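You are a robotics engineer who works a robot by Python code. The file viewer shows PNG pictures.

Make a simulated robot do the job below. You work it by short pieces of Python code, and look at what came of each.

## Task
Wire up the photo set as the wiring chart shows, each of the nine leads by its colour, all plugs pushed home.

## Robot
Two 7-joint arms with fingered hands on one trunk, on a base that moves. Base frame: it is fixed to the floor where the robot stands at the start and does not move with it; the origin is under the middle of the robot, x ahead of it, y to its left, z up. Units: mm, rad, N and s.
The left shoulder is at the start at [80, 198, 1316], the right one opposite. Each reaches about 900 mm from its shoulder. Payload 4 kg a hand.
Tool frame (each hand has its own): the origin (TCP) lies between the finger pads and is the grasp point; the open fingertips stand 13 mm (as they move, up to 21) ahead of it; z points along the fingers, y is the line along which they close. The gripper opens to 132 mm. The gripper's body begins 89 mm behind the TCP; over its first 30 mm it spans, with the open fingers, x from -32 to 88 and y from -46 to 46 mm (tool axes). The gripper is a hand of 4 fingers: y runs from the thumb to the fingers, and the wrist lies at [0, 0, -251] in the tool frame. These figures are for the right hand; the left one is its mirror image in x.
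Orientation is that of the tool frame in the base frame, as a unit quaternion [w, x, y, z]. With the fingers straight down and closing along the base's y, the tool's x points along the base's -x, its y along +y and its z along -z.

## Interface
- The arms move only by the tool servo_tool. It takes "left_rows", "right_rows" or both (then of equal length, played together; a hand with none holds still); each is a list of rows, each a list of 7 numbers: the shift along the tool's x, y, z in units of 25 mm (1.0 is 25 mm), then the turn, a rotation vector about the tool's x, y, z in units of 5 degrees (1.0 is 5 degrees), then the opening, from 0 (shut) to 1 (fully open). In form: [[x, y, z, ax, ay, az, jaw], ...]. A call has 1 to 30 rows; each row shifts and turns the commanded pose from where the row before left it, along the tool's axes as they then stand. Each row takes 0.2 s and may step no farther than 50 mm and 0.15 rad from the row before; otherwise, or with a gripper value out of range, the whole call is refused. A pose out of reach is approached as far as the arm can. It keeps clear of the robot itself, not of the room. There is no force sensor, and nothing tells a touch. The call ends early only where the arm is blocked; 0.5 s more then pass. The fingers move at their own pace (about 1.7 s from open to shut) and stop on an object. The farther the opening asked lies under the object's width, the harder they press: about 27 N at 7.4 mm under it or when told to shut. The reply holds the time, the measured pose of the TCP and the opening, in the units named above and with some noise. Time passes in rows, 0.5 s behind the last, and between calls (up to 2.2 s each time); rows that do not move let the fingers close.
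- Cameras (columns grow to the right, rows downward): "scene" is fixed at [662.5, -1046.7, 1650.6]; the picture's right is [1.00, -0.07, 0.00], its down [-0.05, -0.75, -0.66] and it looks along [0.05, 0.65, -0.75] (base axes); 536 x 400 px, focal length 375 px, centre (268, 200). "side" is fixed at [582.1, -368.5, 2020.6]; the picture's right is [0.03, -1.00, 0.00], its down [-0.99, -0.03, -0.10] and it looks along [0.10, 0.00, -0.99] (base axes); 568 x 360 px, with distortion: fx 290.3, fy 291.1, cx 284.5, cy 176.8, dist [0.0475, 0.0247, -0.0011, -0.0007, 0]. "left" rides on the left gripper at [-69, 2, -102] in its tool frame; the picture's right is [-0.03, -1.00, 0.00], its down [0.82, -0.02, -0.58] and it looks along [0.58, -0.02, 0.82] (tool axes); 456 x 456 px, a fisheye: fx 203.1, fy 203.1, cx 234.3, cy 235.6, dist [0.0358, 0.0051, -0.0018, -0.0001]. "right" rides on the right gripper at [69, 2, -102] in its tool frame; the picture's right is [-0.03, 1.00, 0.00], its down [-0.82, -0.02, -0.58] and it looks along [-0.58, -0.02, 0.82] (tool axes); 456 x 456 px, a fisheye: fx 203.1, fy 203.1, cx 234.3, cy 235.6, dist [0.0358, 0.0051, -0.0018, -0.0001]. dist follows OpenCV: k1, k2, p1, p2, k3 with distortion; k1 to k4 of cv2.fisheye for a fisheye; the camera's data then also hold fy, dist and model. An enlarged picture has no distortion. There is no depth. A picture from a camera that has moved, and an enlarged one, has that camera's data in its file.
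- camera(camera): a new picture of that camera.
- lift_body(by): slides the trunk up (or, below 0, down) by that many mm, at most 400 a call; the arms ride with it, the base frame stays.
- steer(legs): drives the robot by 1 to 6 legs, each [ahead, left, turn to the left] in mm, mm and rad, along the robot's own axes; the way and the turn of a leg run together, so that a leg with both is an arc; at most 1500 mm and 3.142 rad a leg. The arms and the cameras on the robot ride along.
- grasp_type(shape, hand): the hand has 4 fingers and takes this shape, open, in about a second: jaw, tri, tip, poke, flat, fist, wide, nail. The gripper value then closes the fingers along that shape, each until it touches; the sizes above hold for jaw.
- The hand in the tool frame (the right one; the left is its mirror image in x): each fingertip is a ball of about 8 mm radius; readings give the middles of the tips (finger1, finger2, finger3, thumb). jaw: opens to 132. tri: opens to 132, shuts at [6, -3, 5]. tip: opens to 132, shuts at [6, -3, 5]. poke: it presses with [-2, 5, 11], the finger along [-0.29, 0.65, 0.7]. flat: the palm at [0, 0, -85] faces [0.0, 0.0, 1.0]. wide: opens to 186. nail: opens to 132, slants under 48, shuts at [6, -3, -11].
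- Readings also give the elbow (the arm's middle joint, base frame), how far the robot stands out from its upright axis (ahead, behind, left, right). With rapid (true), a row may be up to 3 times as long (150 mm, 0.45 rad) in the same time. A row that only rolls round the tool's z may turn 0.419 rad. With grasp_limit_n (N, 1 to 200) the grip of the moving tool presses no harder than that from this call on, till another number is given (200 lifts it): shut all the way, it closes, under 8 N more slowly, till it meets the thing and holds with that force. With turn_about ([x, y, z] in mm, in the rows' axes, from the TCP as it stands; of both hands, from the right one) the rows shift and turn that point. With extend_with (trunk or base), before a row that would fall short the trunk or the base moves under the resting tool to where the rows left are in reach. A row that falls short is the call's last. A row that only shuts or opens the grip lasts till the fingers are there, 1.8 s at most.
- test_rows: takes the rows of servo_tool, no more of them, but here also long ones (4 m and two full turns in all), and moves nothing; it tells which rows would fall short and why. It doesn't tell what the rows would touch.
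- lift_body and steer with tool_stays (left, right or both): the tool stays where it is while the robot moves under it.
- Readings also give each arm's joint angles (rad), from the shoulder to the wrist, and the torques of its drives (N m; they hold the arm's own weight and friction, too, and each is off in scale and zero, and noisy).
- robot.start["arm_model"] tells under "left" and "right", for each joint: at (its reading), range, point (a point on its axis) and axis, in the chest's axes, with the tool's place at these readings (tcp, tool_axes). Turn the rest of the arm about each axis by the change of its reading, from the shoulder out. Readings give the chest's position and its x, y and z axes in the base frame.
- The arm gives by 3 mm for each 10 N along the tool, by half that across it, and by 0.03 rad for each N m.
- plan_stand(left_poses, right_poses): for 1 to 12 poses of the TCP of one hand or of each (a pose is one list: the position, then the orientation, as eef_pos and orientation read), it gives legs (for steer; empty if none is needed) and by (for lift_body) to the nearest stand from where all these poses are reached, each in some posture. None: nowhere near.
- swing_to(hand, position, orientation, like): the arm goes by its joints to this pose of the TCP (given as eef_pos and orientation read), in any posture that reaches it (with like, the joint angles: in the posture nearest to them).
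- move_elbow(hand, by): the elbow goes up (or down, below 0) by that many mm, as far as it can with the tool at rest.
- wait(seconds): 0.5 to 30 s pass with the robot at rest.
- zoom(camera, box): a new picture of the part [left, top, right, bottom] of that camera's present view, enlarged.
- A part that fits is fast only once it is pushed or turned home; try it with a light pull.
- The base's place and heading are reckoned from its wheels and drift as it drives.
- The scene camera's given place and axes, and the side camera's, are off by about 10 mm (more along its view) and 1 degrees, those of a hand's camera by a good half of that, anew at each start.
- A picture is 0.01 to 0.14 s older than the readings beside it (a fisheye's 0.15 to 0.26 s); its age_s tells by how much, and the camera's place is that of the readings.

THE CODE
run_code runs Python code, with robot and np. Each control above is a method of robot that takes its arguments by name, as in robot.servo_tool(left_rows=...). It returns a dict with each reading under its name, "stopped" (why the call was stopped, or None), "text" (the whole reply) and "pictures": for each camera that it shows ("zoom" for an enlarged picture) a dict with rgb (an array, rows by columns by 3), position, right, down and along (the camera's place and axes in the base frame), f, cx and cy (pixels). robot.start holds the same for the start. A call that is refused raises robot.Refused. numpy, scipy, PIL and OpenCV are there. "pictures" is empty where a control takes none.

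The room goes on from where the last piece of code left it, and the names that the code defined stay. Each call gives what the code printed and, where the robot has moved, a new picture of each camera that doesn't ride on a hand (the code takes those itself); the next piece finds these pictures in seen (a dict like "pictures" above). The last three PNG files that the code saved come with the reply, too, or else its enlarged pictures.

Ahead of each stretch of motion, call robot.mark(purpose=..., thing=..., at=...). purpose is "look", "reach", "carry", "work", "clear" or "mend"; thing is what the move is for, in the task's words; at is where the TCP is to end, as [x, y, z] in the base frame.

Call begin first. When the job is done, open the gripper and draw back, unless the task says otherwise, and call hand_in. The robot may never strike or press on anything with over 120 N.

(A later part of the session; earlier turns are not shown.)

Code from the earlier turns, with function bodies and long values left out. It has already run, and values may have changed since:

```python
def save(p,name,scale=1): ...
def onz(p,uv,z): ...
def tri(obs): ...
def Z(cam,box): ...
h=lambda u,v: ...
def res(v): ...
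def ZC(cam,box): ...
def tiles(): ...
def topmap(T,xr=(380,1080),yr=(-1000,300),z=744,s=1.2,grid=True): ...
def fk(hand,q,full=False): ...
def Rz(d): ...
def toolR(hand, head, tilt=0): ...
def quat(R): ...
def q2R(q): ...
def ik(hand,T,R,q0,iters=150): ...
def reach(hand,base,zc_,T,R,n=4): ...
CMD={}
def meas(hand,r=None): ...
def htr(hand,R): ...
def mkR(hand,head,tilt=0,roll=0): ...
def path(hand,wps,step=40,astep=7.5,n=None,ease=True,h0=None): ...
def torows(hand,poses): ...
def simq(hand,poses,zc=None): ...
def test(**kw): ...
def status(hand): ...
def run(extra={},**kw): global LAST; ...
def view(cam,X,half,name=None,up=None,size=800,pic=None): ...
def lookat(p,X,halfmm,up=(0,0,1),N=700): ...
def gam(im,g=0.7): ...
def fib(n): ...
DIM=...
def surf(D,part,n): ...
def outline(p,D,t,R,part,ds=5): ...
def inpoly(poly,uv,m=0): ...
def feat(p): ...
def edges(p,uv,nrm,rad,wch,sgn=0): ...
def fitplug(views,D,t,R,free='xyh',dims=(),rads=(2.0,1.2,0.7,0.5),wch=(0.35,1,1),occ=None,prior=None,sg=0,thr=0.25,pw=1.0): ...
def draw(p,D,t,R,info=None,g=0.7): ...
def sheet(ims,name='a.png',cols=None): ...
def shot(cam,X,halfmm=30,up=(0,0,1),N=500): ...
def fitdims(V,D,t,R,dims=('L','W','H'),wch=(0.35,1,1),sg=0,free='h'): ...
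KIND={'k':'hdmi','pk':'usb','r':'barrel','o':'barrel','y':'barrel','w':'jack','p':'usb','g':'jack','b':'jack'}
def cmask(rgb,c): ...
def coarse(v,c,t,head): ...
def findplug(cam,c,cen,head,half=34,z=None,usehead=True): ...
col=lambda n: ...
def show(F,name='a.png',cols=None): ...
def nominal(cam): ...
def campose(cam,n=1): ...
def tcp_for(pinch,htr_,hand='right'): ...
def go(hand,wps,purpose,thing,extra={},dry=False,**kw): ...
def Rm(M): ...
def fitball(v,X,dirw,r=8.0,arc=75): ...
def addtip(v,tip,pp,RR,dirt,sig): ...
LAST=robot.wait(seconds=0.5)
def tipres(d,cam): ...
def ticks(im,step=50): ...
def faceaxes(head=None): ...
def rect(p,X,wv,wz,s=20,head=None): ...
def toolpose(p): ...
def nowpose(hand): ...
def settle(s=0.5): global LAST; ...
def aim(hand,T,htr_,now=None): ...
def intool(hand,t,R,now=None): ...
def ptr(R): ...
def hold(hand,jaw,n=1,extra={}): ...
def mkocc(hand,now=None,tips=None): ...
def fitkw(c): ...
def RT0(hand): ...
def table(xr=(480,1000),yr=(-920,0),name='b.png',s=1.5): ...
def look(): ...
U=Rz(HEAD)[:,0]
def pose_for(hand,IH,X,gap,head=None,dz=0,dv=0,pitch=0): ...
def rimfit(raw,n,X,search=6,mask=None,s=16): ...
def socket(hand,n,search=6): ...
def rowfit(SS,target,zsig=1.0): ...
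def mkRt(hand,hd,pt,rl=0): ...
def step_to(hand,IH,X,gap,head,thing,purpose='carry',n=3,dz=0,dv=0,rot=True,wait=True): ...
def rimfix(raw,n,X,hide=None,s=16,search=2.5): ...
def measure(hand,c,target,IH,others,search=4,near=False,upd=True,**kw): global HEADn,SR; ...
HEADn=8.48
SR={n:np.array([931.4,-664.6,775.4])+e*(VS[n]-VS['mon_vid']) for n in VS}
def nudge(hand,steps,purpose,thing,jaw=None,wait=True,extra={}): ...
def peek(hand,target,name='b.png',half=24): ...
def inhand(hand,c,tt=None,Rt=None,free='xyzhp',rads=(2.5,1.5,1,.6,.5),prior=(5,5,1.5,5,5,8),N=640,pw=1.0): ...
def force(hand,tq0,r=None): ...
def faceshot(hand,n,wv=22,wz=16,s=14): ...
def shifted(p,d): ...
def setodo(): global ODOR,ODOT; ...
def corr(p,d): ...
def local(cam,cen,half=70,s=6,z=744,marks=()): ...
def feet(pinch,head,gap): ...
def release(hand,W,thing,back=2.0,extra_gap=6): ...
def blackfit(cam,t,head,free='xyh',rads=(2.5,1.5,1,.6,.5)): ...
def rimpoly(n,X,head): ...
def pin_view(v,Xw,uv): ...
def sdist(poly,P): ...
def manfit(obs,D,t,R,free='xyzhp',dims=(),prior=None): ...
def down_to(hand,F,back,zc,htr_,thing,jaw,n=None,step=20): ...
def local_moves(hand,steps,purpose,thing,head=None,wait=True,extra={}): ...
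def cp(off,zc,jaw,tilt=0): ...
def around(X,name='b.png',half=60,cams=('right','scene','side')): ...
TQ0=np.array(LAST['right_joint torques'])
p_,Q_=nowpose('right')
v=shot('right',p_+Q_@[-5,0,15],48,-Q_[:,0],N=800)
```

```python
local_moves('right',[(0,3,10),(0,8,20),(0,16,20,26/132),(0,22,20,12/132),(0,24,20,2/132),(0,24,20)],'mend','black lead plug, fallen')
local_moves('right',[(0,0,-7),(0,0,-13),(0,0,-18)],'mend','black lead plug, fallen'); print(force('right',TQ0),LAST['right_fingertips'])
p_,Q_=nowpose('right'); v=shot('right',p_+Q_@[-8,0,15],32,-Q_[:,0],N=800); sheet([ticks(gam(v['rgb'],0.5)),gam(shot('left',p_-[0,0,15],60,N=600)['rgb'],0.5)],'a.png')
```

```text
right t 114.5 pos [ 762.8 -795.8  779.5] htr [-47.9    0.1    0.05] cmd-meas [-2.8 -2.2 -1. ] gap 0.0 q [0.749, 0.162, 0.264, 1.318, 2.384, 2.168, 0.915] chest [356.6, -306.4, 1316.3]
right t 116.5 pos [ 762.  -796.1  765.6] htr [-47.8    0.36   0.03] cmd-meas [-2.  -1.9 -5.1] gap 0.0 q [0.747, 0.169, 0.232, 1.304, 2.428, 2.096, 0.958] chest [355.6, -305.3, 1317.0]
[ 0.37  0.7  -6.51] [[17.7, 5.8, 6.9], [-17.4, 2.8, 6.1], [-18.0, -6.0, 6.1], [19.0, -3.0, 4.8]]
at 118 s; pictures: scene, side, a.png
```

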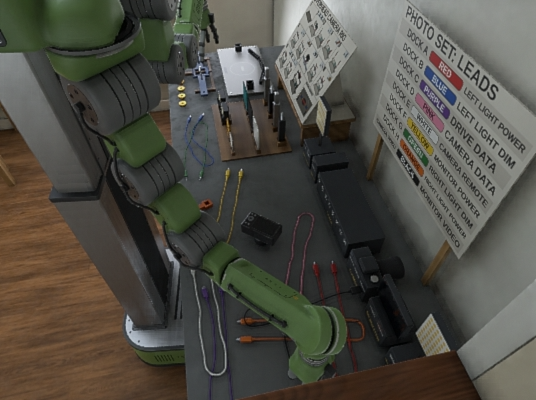

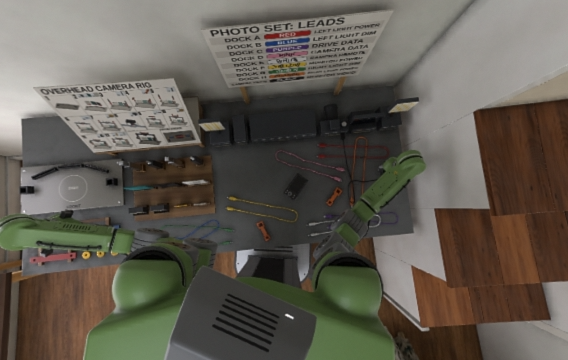

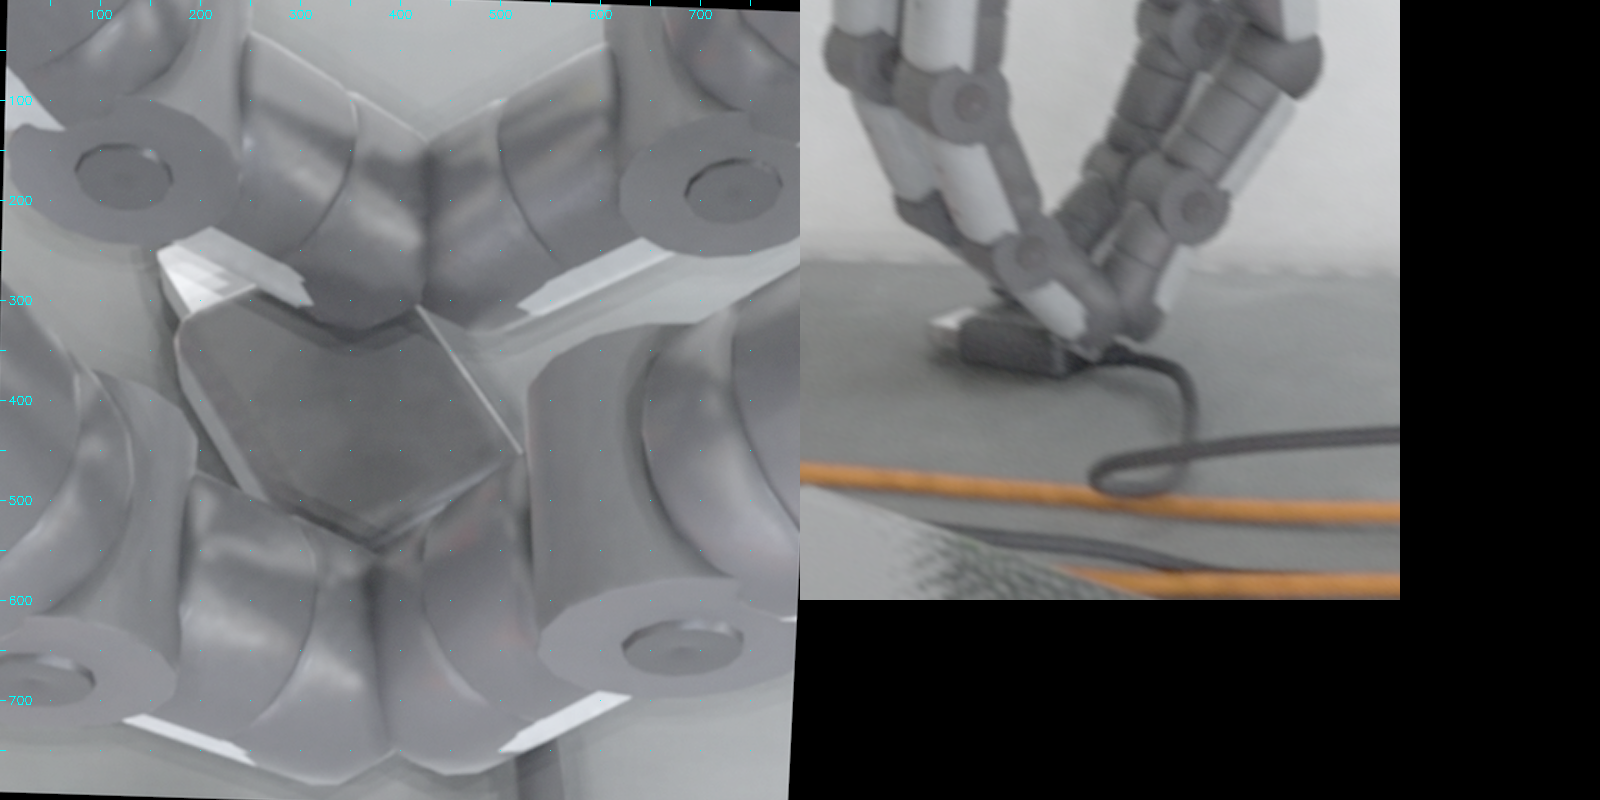

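```python
J=30/132
local_moves('right',[(0,0,7),(0,0,14,12/132),(0,0,24,J),(0,0,34,J)],'mend','black lead plug, fallen'); settle()
p_,Q_=nowpose('right'); v=shot('right',np.r_[(p_+Q_@[-10,5,0])[:2],745],45,-Q_[:,0],N=800); sheet([ticks(gam(v['rgb'],0.5)),gam(shot('left',p_-[0,0,35],60,N=600)['rgb'],0.5)],'a.png'); save(nominal('right'),'b.png',2)
```

```text
right t 120.4 pos [ 762.8 -794.4  794.4] htr [-47.9    0.1    0.05] cmd-meas [-2.8 -3.6  0.1] gap 30.2 q [0.747, 0.148, 0.302, 1.339, 2.34, 2.239, 0.873] chest [355.7, -306.2, 1318.0]
at 121 s; pictures: scene, side, a.png, b.png
```

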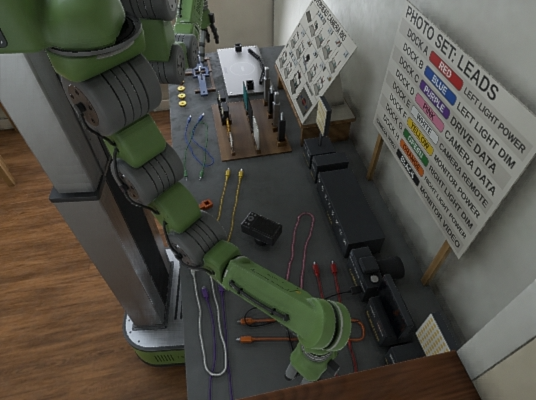

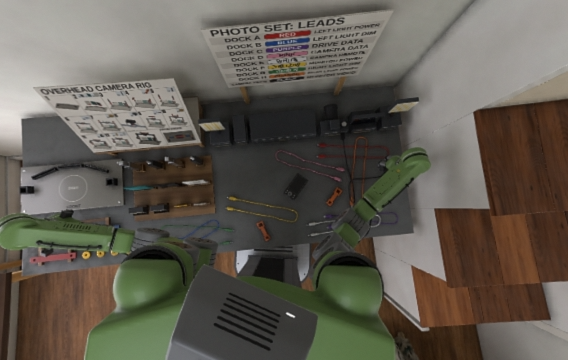

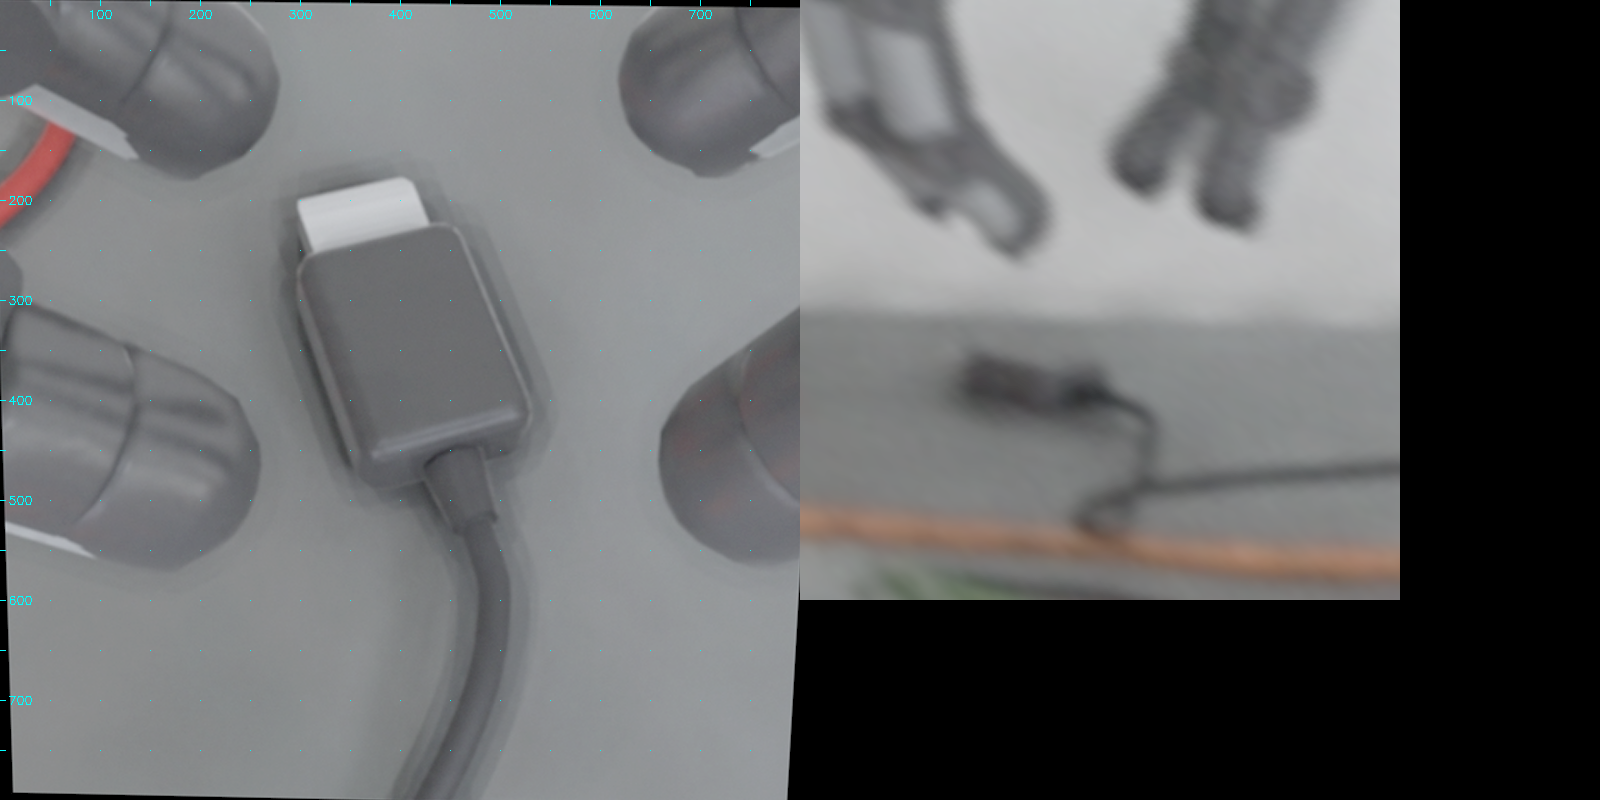

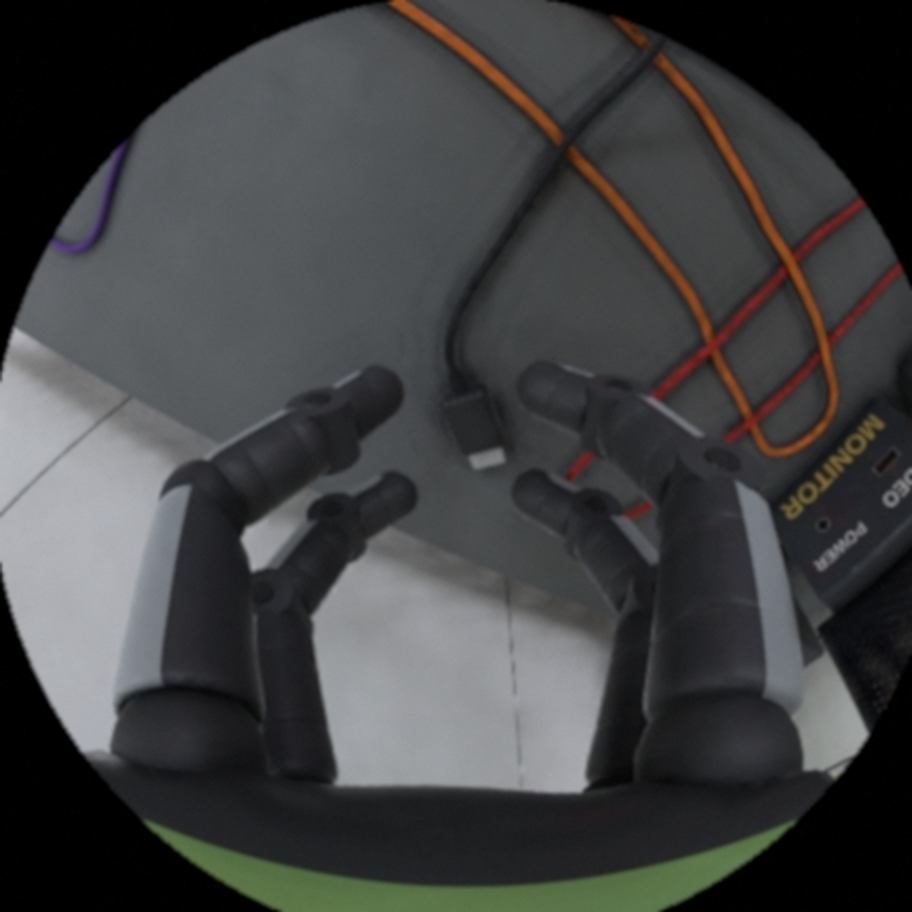

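```python
ob=[(v,0,[(298,270),(325,380),(358,470),(385,487),(510,462),(532,410),(495,310),(455,225),(370,238)]),(v,1,[(298,200),(350,188),(405,178),(305,230),(420,200)])]
t,R,D,res_=manfit(ob,DIM['hdmi'],onz(v,(370,250),745.5)[0],Rz(-33),'xyh'); print(t,ptr(R),np.abs(res_).mean())
F=dict(t=t,R=R,head=ptr(R)[0]); TILT=-6
def descend(hand,F,c,thing,purpose='reach',back=18,tilt=None,gap=None,zc=None):
    global TQ0
    tilt=TILT if tilt is None else tilt; W=DIM[KIND[c]]['W']; j=(gap or W+9)/132; zc=zc or 748.0
    hd=F['head']; T,A_=aim(hand,tcp_for(np.r_[(F['t']+F['R']@[-back,0,0])[:2],zc],(hd,tilt,0),hand),(hd,tilt,0)); TQ0=np.array(LAST[hand+'_joint torques'])
    ok=go(hand,[(T+[0,0,13],A_,j),(T,A_,j)],purpose,thing,step=16,astep=5); settle(); print('force',force(hand,TQ0)); return ok
descend('right',F,'k','black lead plug, fallen','mend')
F=blackfit('right',F['t'],F['head'],rads=(1.5,1,.6,.5)); print(intool('right',F['t']+F['R']@[-18,0,0],F['R'])[0]); show([F],'a.png')
```

```text
[ 786.81 -810.54  745.5 ] [-30.  -0.   0.] 0.23544721001409255
right t 122.6 pos [ 755.9 -796.1  756.7] htr [-29.94  -5.7    0.02] cmd-meas [-1.28 -0.44 -2.64] gap 29.0 q [0.747, 0.244, 0.239, 1.154, 2.375, 2.155, 0.609] chest [355.4, -305.9, 1318.1]
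force [-0.42  1.56 -1.16]
[ 787.39 -811.09  745.5 ] [-29.17  -0.     0.  ] 0.09855550204877893 178
[-18.53   2.7   10.5 ]
at 123 s; pictures: scene, side, a.png
```

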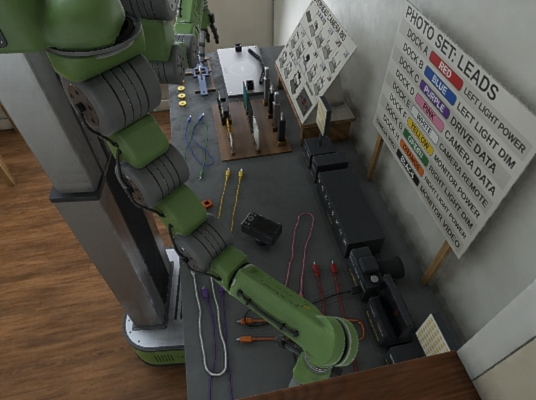

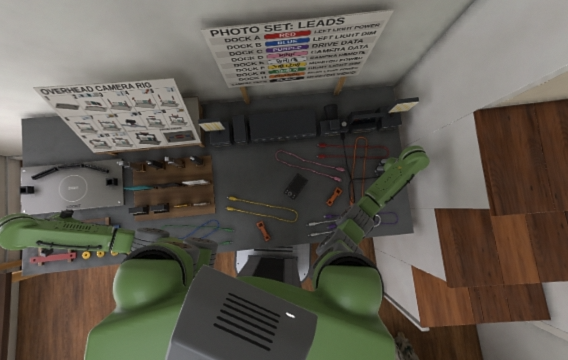

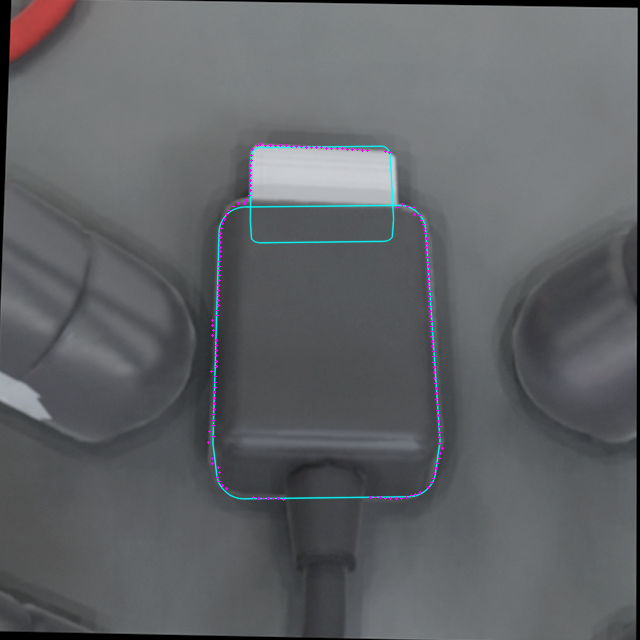

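```python
def grip(hand,c,thing,side=0,ahead=0,down=1.5,purpose='reach',lift=(5,14,26)):
    W=DIM[KIND[c]]['W']; j0=CMD[hand][2]; j=max(3,W-6)/132
    local_moves(hand,[(ahead,side,-down,j0),(ahead,side,-down,j),(ahead,side,-down,j)],purpose,thing,wait=False); print('force',force(hand,TQ0),LAST[hand+'_fingertips'])
    local_moves(hand,[(0,0,z) for z in lift]+[(0,0,lift[-1],0.0)],'carry' if purpose=='reach' else purpose,thing); print(LAST[hand+'_fingertips'])
grip('right','k','black lead plug, fallen',side=2.5,purpose='mend')
IH=inhand('right','k',np.array([-36.5,0,8.]),mkRt('right',0,6)); sheet([draw(IH['v'],IH['D'],IH['t'],IH['R'],IH['inf']),gam(shot('left',CMD['right'][0]-[0,0,10],60,N=600)['rgb'],0.5)],'a.png')
```

```text
right t 124.8 pos [ 757.7 -794.   757.4] htr [-29.94  -5.34  -0.  ] cmd-meas [-1.83 -0.37 -4.84] gap 13.2 q [0.74, 0.239, 0.239, 1.161, 2.375, 2.15, 0.618] chest [355.7, -307.0, 1316.8]
force [-0.25  0.73 -6.4 ] [[18.0, 15.2, 5.9], [-17.6, 15.9, 4.6], [-17.5, -15.7, 4.5], [18.0, -15.5, 5.3]]
right t 127.7 pos [ 757.2 -792.1  778.4] htr [-29.94  -6.03  -0.07] cmd-meas [-1.33 -2.27  0.16] gap 0.2 q [0.737, 0.208, 0.3, 1.196, 2.3, 2.269, 0.548] chest [356.4, -306.9, 1317.6]
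[[17.8, 5.5, 5.4], [-17.2, 14.0, 4.8], [-18.4, -14.8, 4.3], [18.4, -2.7, 3.9]]
in hand [-36.68  -0.12   8.5 ] hpr [ 0.82  5.71 -0.08] sd [0.3  0.07 0.4  0.26 0.63] rms 0.084 129
at 128 s; pictures: scene, side, a.png
```

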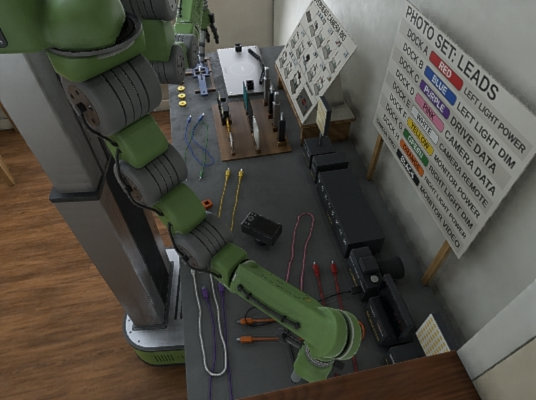

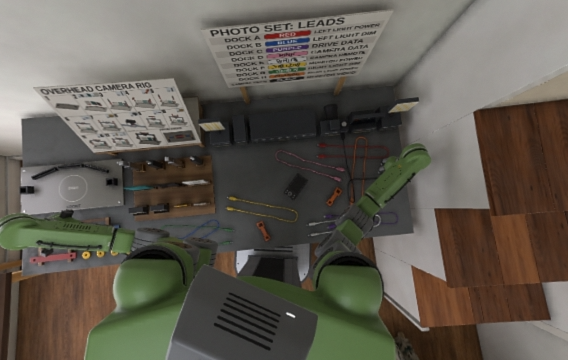

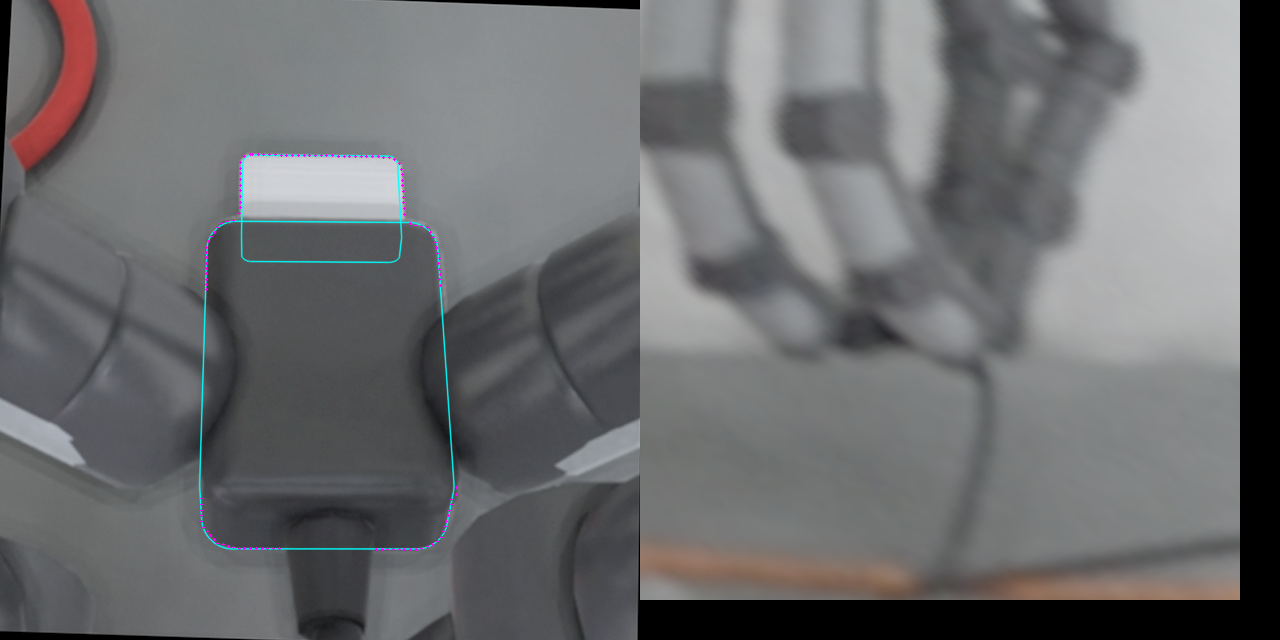

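```python
J=0.0
T,A_=pose_for('right',IH,SR['mon_vid'],14,HEADn); print(T,A_)
W=[(np.array([715,-815,900.]),(-25,6),J),(np.array([690,-820,985.]),(-18,17),J),(np.array([770,-815,880.]),(-5,3),J),(T+[-20,-40,20],A_,J),(T,A_,J)]
if go('right',W,'carry','black lead plug to MONITOR VIDEO',step=36):
    settle(); look()
    IH=measure('right','k','mon_vid',IH,['mon_pow','r_dim','r_pow','cam_data','cam_rem','H','G','F'])
```

```text
[ 872.65 -672.67  788.9 ] [ 7.71 -5.72 -0.  ]
right t 131.6 pos [ 873.2 -668.6  789.6] htr [ 7.81 -5.97  0.06] cmd-meas [-0.55 -4.07 -0.7 ] gap 0.2 q [0.353, 0.326, 0.298, 1.054, 2.311, 2.211, 0.305] chest [357.8, -306.1, 1317.3]
in hand [-37.05  -0.23   8.54] hpr [ 0.6   7.08 -0.06] sd [0.32 0.07 0.45 0.28 0.72] rms 0.08 123
[('mon_vid', 0.92, [16.36, 6.92]), ('r_pow', 0.93, [7.9, 7.82]), ('H', 0.96, [8.16, 7.98]), ('G', 0.94, [6.17, 5.84])]
row [ 932.44 -664.89  775.27] head 8.52 roll 0.01 sd [0.18 0.05 0.19 0.06 0.06] res [0.1, 0.3, 0.2, 0.2]
socket-tip (u,v,z) [13.24 -4.04 -2.46] plug hpr [-0.1   1.22 -0.03] hand [ 7.83 -5.86 -0.03]
at 144 s; pictures: scene, side, b.png, c.png, a.png
```

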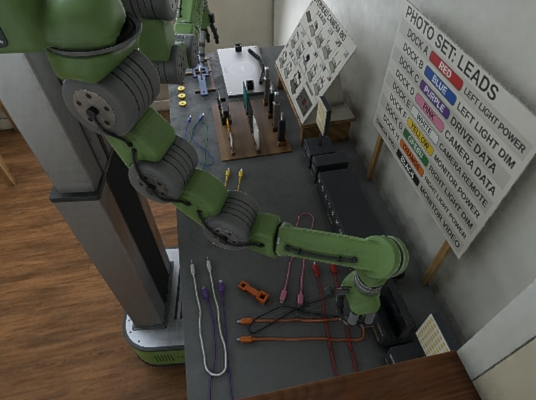

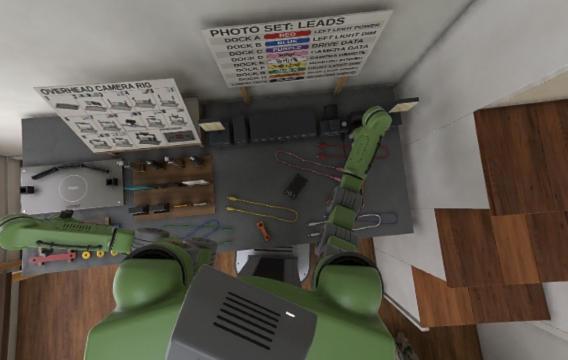

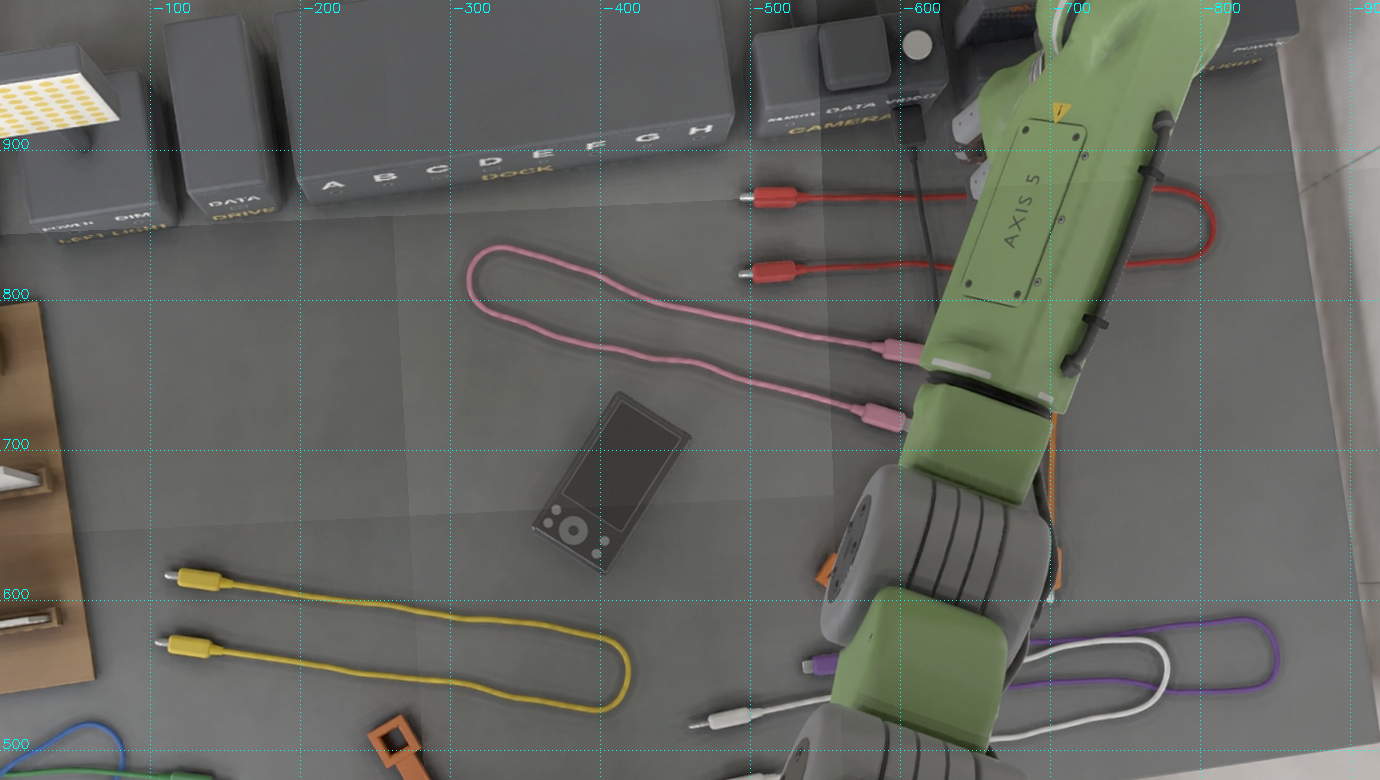

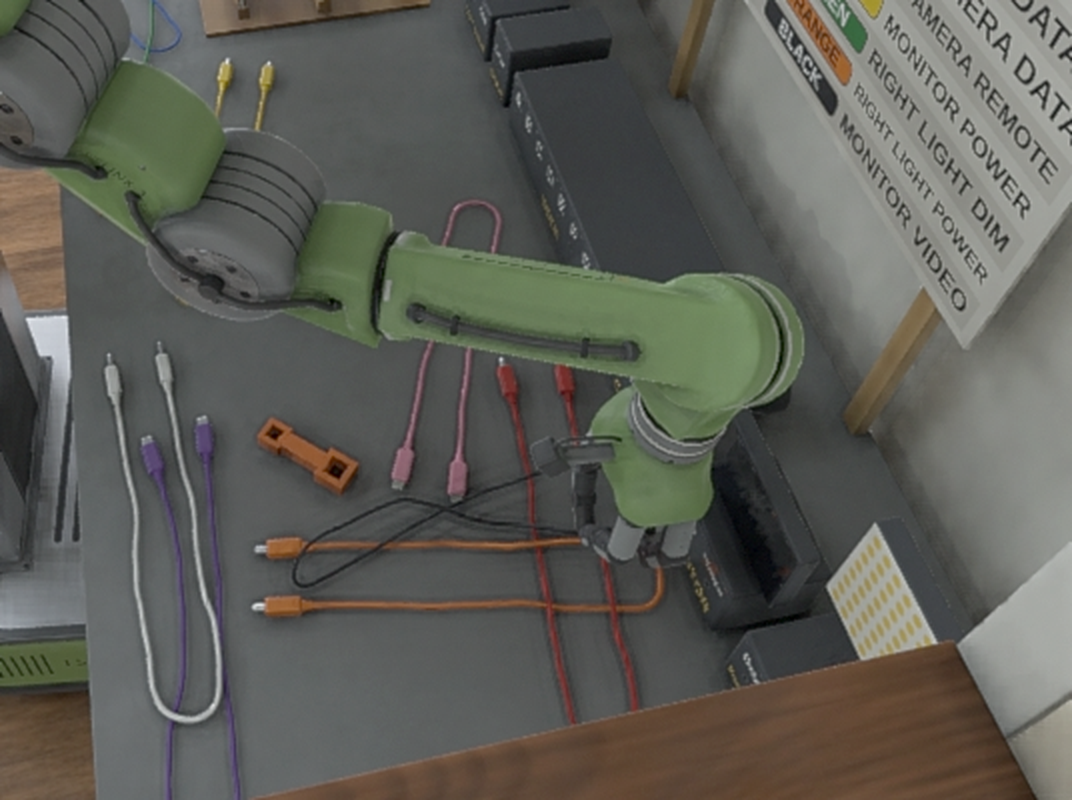

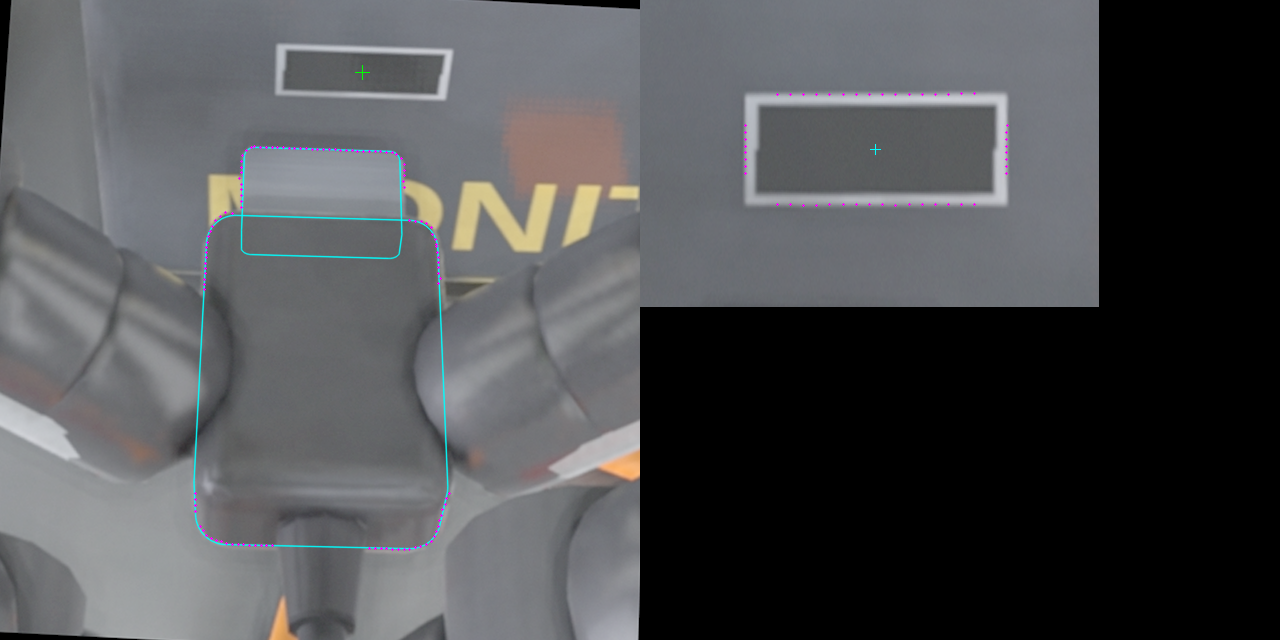

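```python
import inspect
step_to('right',IH,SR['mon_vid'],5,HEADn,'black lead plug to mon_vid')
IH=measure('right','k','mon_vid',IH,['mon_pow','cam_data','cam_rem','r_dim'],near=True)
```

```text
moved by [ 9.02 -2.82 -1.51] to htr [ 7.81 -6.94  0.01]
in hand [-36.31  -0.3    6.97] hpr [ 0.73  8.58 -0.08] sd [0.3  0.07 0.45 0.28 0.75] rms 0.084 125
[('mon_vid', 1, [16.66, 7.0]), ('cam_rem', 0.84, [6.07, 5.97])]
row [ 932.12 -665.29  774.9 ] head 8.56 roll -0.01 sd [0.43 0.07 0.5  0.2  0.18] res [0.0, 0.0]
socket-tip (u,v,z) [ 5.34 -0.44 -2.04] plug hpr [-0.04  1.95  0.03] hand [ 7.81 -6.63  0.02]
at 146 s; pictures: scene, side, a.png
```

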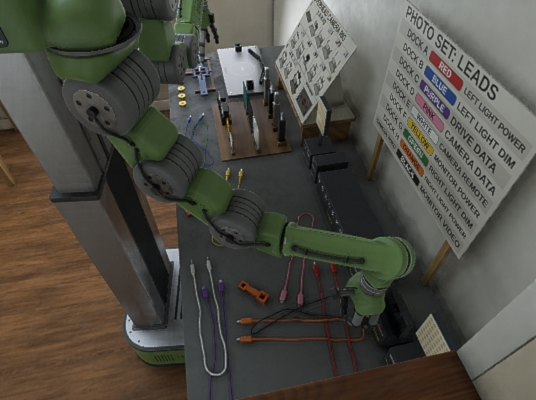

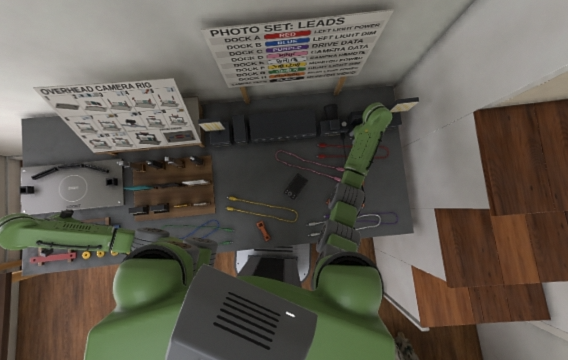

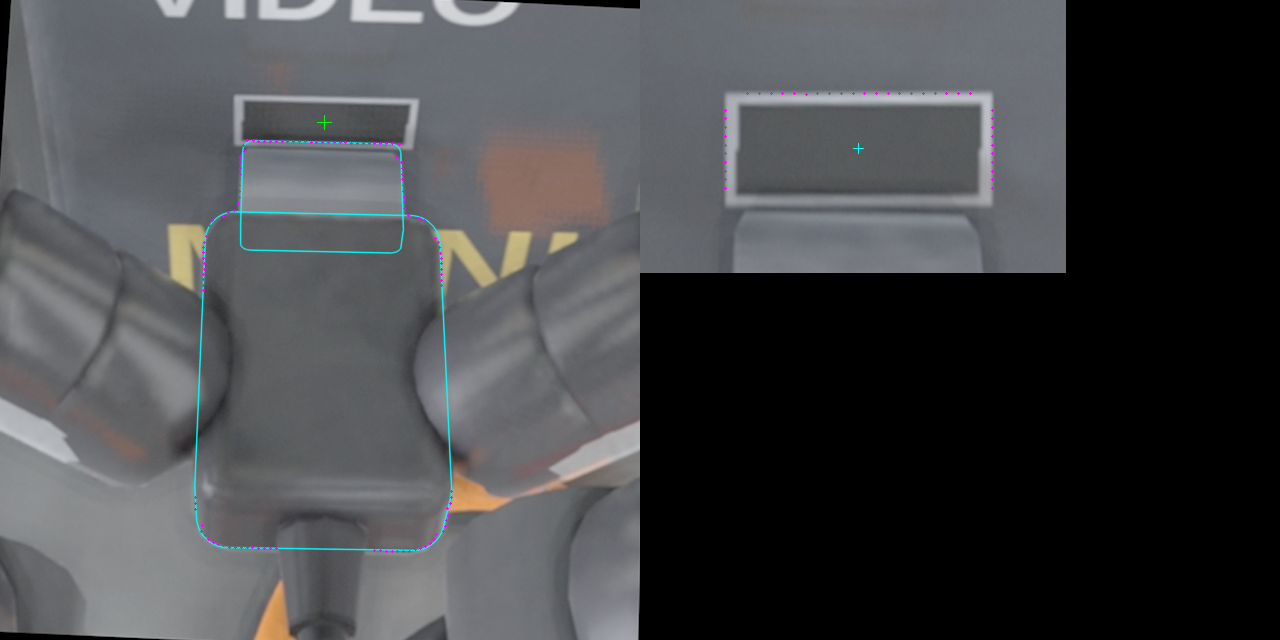

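```python
TQ0=np.array(LAST['right_joint torques'])
nudge('right',[(2.5,-0.45,-1.7),(5,-0.45,-1.7),(8,-0.45,-1.7)],'work','black lead plug into mon_vid')
print(force('right',TQ0))
I2=inhand('right','k',IH['tt'],IH['Rt'],rads=(1.2,.7,.5,.4),prior=(5,5,2,5,5,8))
tip=I2['t']+I2['R'][:,0]*I2['D']['l']; print((SR['mon_vid']-tip)@Rz(HEADn))
sheet([draw(I2['v'],I2['D'],I2['t'],I2['R'],I2['inf'],0.5),faceshot('right','mon_vid')],'a.png')
```

```text
right t 147.2 pos [ 891.2 -671.3  785.5] htr [ 7.7  -6.77  0.11] cmd-meas [-1.55 -3.44  0.19] gap 0.2 q [0.342, 0.433, 0.239, 0.955, 2.346, 2.15, 0.354] chest [357.1, -307.8, 1317.1]
torq [-1.05, 16.53, 11.87, 5.33, 0.2, 0.12, -0.08] tips [[17.8, 5.5, 5.4], [-17.2, 14.0, 4.8], [-18.4, -14.8, 4.3], [18.4, -2.7, 3.9]]
[ 2.41 -0.3  -0.04]
in hand [-35.19  -0.23   6.62] hpr [ 0.79  5.   -0.08] sd [0.38 0.07 0.49 0.29 0.7 ] rms 0.092 123
[-1.15 -0.47 -0.34]
at 147 s; pictures: scene, side, a.png
```

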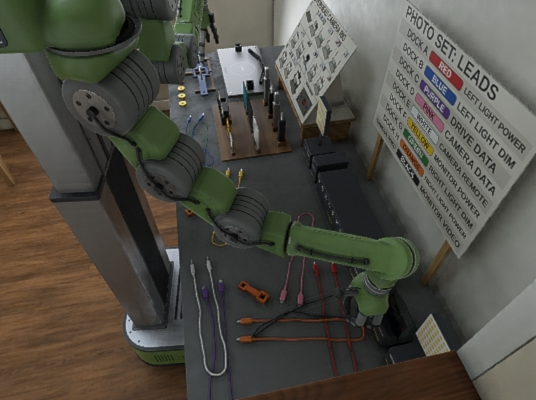

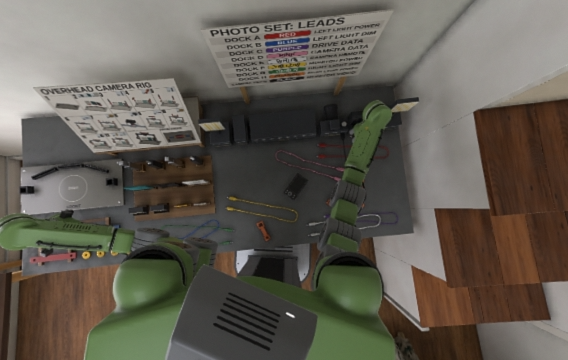

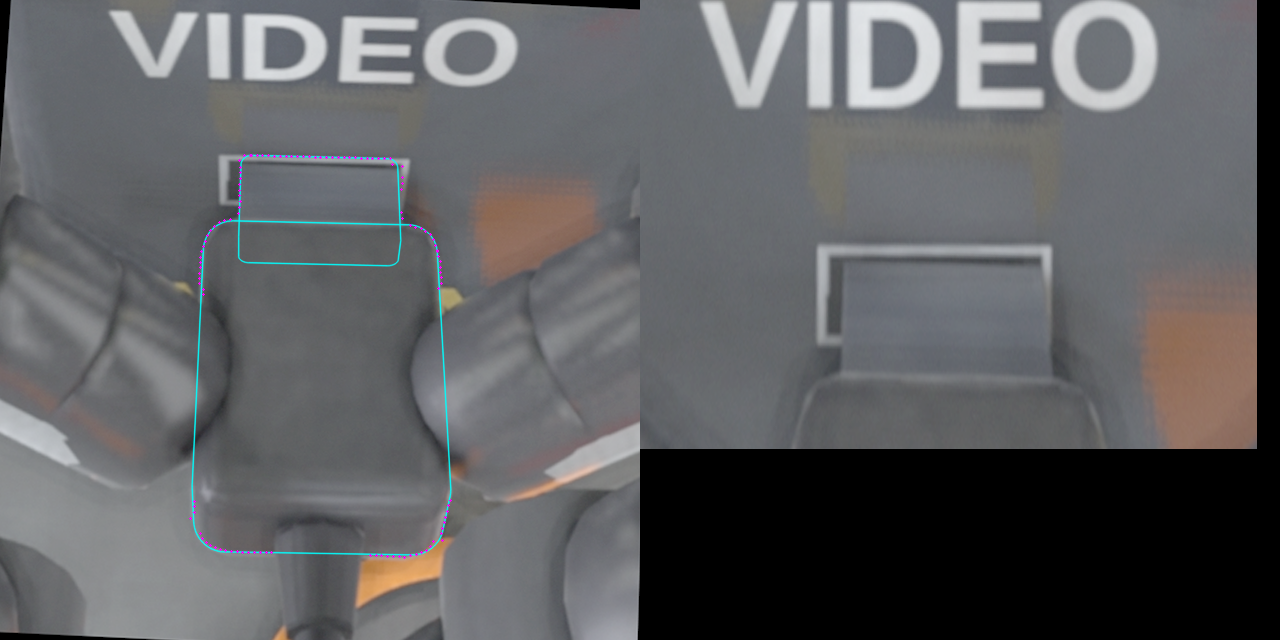

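```python
nudge('right',[(-0.5,0.9,0),(1,0.9,0),(2.5,0.9,0)],'work','black lead plug into mon_vid')
print(force('right',TQ0))
I2=inhand('right','k',IH['tt'],IH['Rt'],rads=(1.2,.7,.5,.4),prior=(5,5,2,5,5,8))
tip=I2['t']+I2['R'][:,0]*I2['D']['l']; print((SR['mon_vid']-tip)@Rz(HEADn))
sheet([draw(I2['v'],I2['D'],I2['t'],I2['R'],I2['inf'],0.5),faceshot('right','mon_vid')],'a.png')
```

```text
right t 148.6 pos [ 891.7 -670.4  786. ] htr [ 7.7  -6.77  0.11] cmd-meas [ 0.28 -3.07 -0.31] gap 0.2 q [0.342, 0.436, 0.237, 0.951, 2.346, 2.149, 0.356] chest [357.0, -307.8, 1317.1]
torq [-1.52, 17.59, 12.15, 5.01, 0.38, 0.16, -0.09] tips [[17.8, 5.5, 5.4], [-17.2, 14.0, 4.8], [-18.4, -14.8, 4.3], [18.4, -2.7, 3.9]]
[ 3.43  0.1  -0.4 ]
in hand [-35.58  -0.25   6.8 ] hpr [ 0.9   6.77 -0.1 ] sd [0.45 0.07 0.45 0.28 1.91] rms 0.091 91
[-1.38 -0.74 -0.97]
at 149 s; pictures: scene, side, a.png
```

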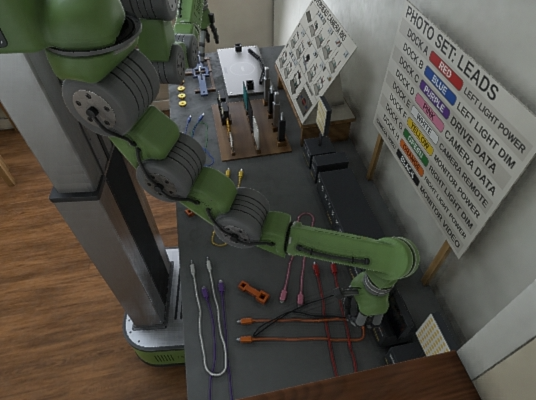

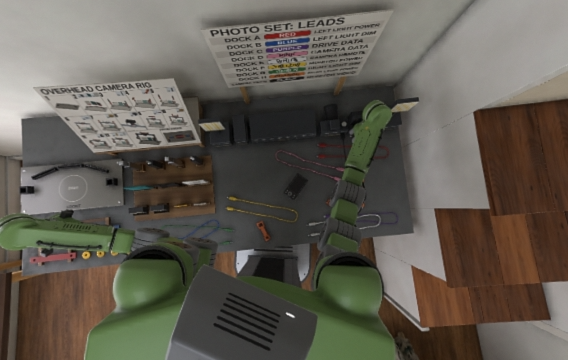

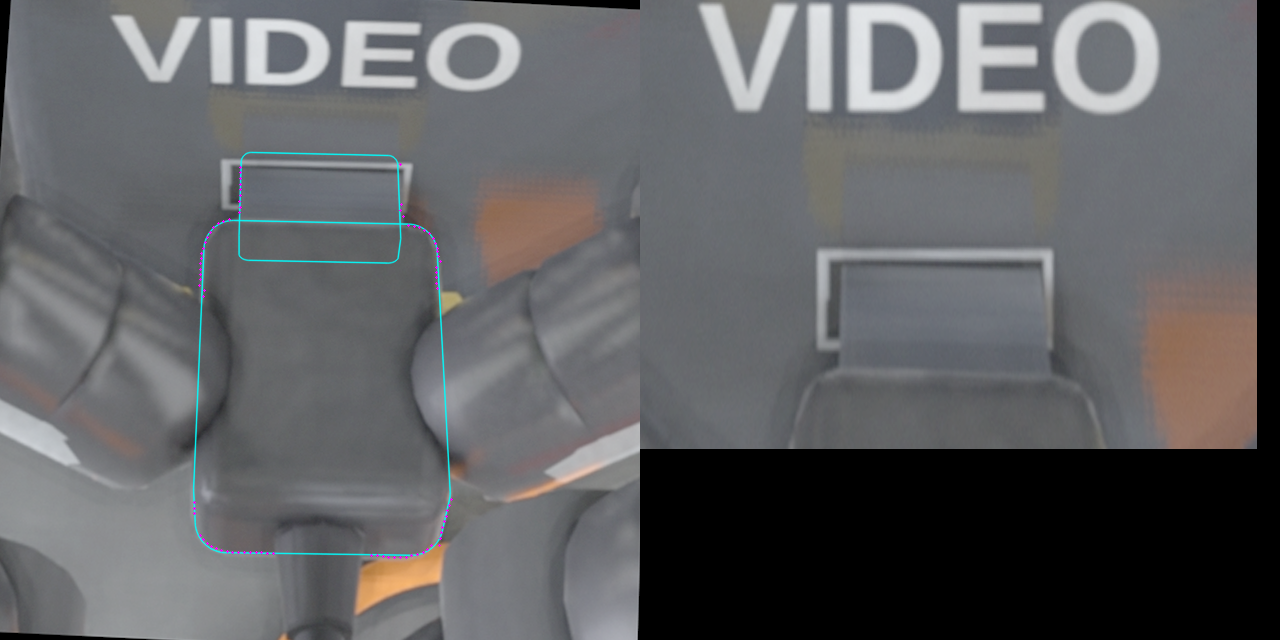

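```python
print(IH['D'])
nudge('right',[(2,0.3,0),(4,0.3,0),(6,0.3,0)],'work','black lead plug into mon_vid')
print(force('right',TQ0))
v=shot('right',SR['mon_vid']-Rz(HEADn)[:,0]*14,27,U,N=640)
sheet([gam(v['rgb'],0.5),faceshot('right','mon_vid')],'a.png')
```

```text
{'L': 27.7, 'W': 19.7, 'H': 10.3, 'r': 2.5, 'l': 9, 'a': 13.9, 'b': 4.45, 'rp': 0.9, 'rnd': 0}
right t 150.0 pos [ 894.4 -671.4  784.4] htr [ 7.82 -7.    0.13] cmd-meas [ 3.47 -0.88  1.29] gap 0.2 q [0.337, 0.466, 0.216, 0.923, 2.358, 2.126, 0.375] chest [353.8, -306.4, 1317.5]
torq [-3.42, 19.95, 14.41, 6.84, 1.28, -0.7, 0.03] tips [[17.8, 5.5, 5.4], [-17.2, 14.0, 4.8], [-18.4, -14.8, 4.3], [18.4, -2.7, 3.9]]
[12.12 -0.46 -2.77]
at 150 s; pictures: scene, side, a.png
```

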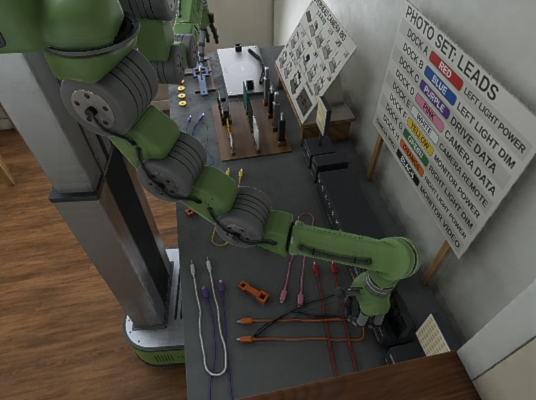

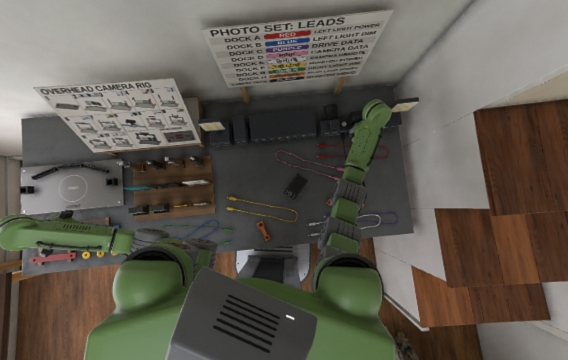

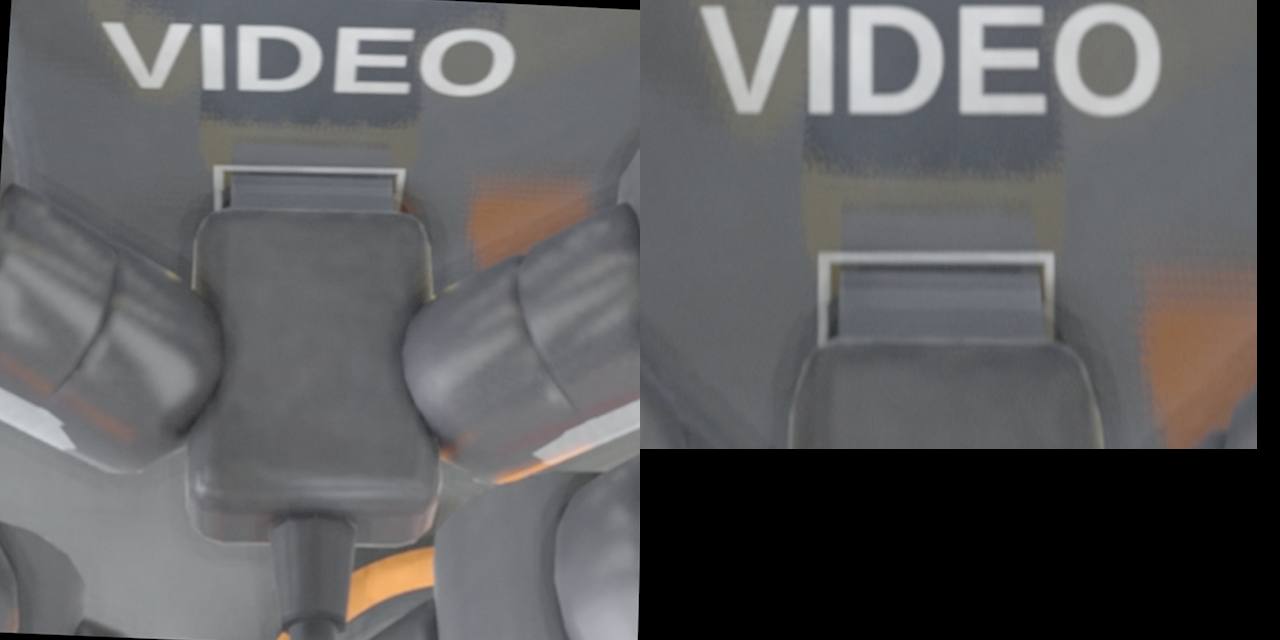

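```python
nudge('right',[(2.5,0,0),(5,0,0),(7.5,0,0),(9.5,0,0),(11,0,0)],'work','black lead plug into mon_vid')
print(force('right',TQ0))
v=shot('right',SR['mon_vid']-Rz(HEADn)[:,0]*14,27,U,N=640)
sheet([gam(v['rgb'],0.5),faceshot('right','mon_vid')],'a.png')
```

```text
right t 151.7 pos [ 900.3 -670.1  784.9] htr [ 7.83 -6.99  0.25] cmd-meas [ 8.45 -0.55  0.79] gap 0.2 q [0.332, 0.513, 0.188, 0.881, 2.379, 2.094, 0.4] chest [350.9, -307.0, 1316.8]
torq [-5.95, 22.98, 16.85, 9.52, 2.54, -1.38, -0.11] tips [[17.8, 5.5, 5.4], [-17.2, 14.0, 4.8], [-18.4, -14.8, 4.3], [18.4, -2.7, 3.9]]
[21.27  0.4  -3.33]
at 152 s; pictures: scene, side, a.png
```

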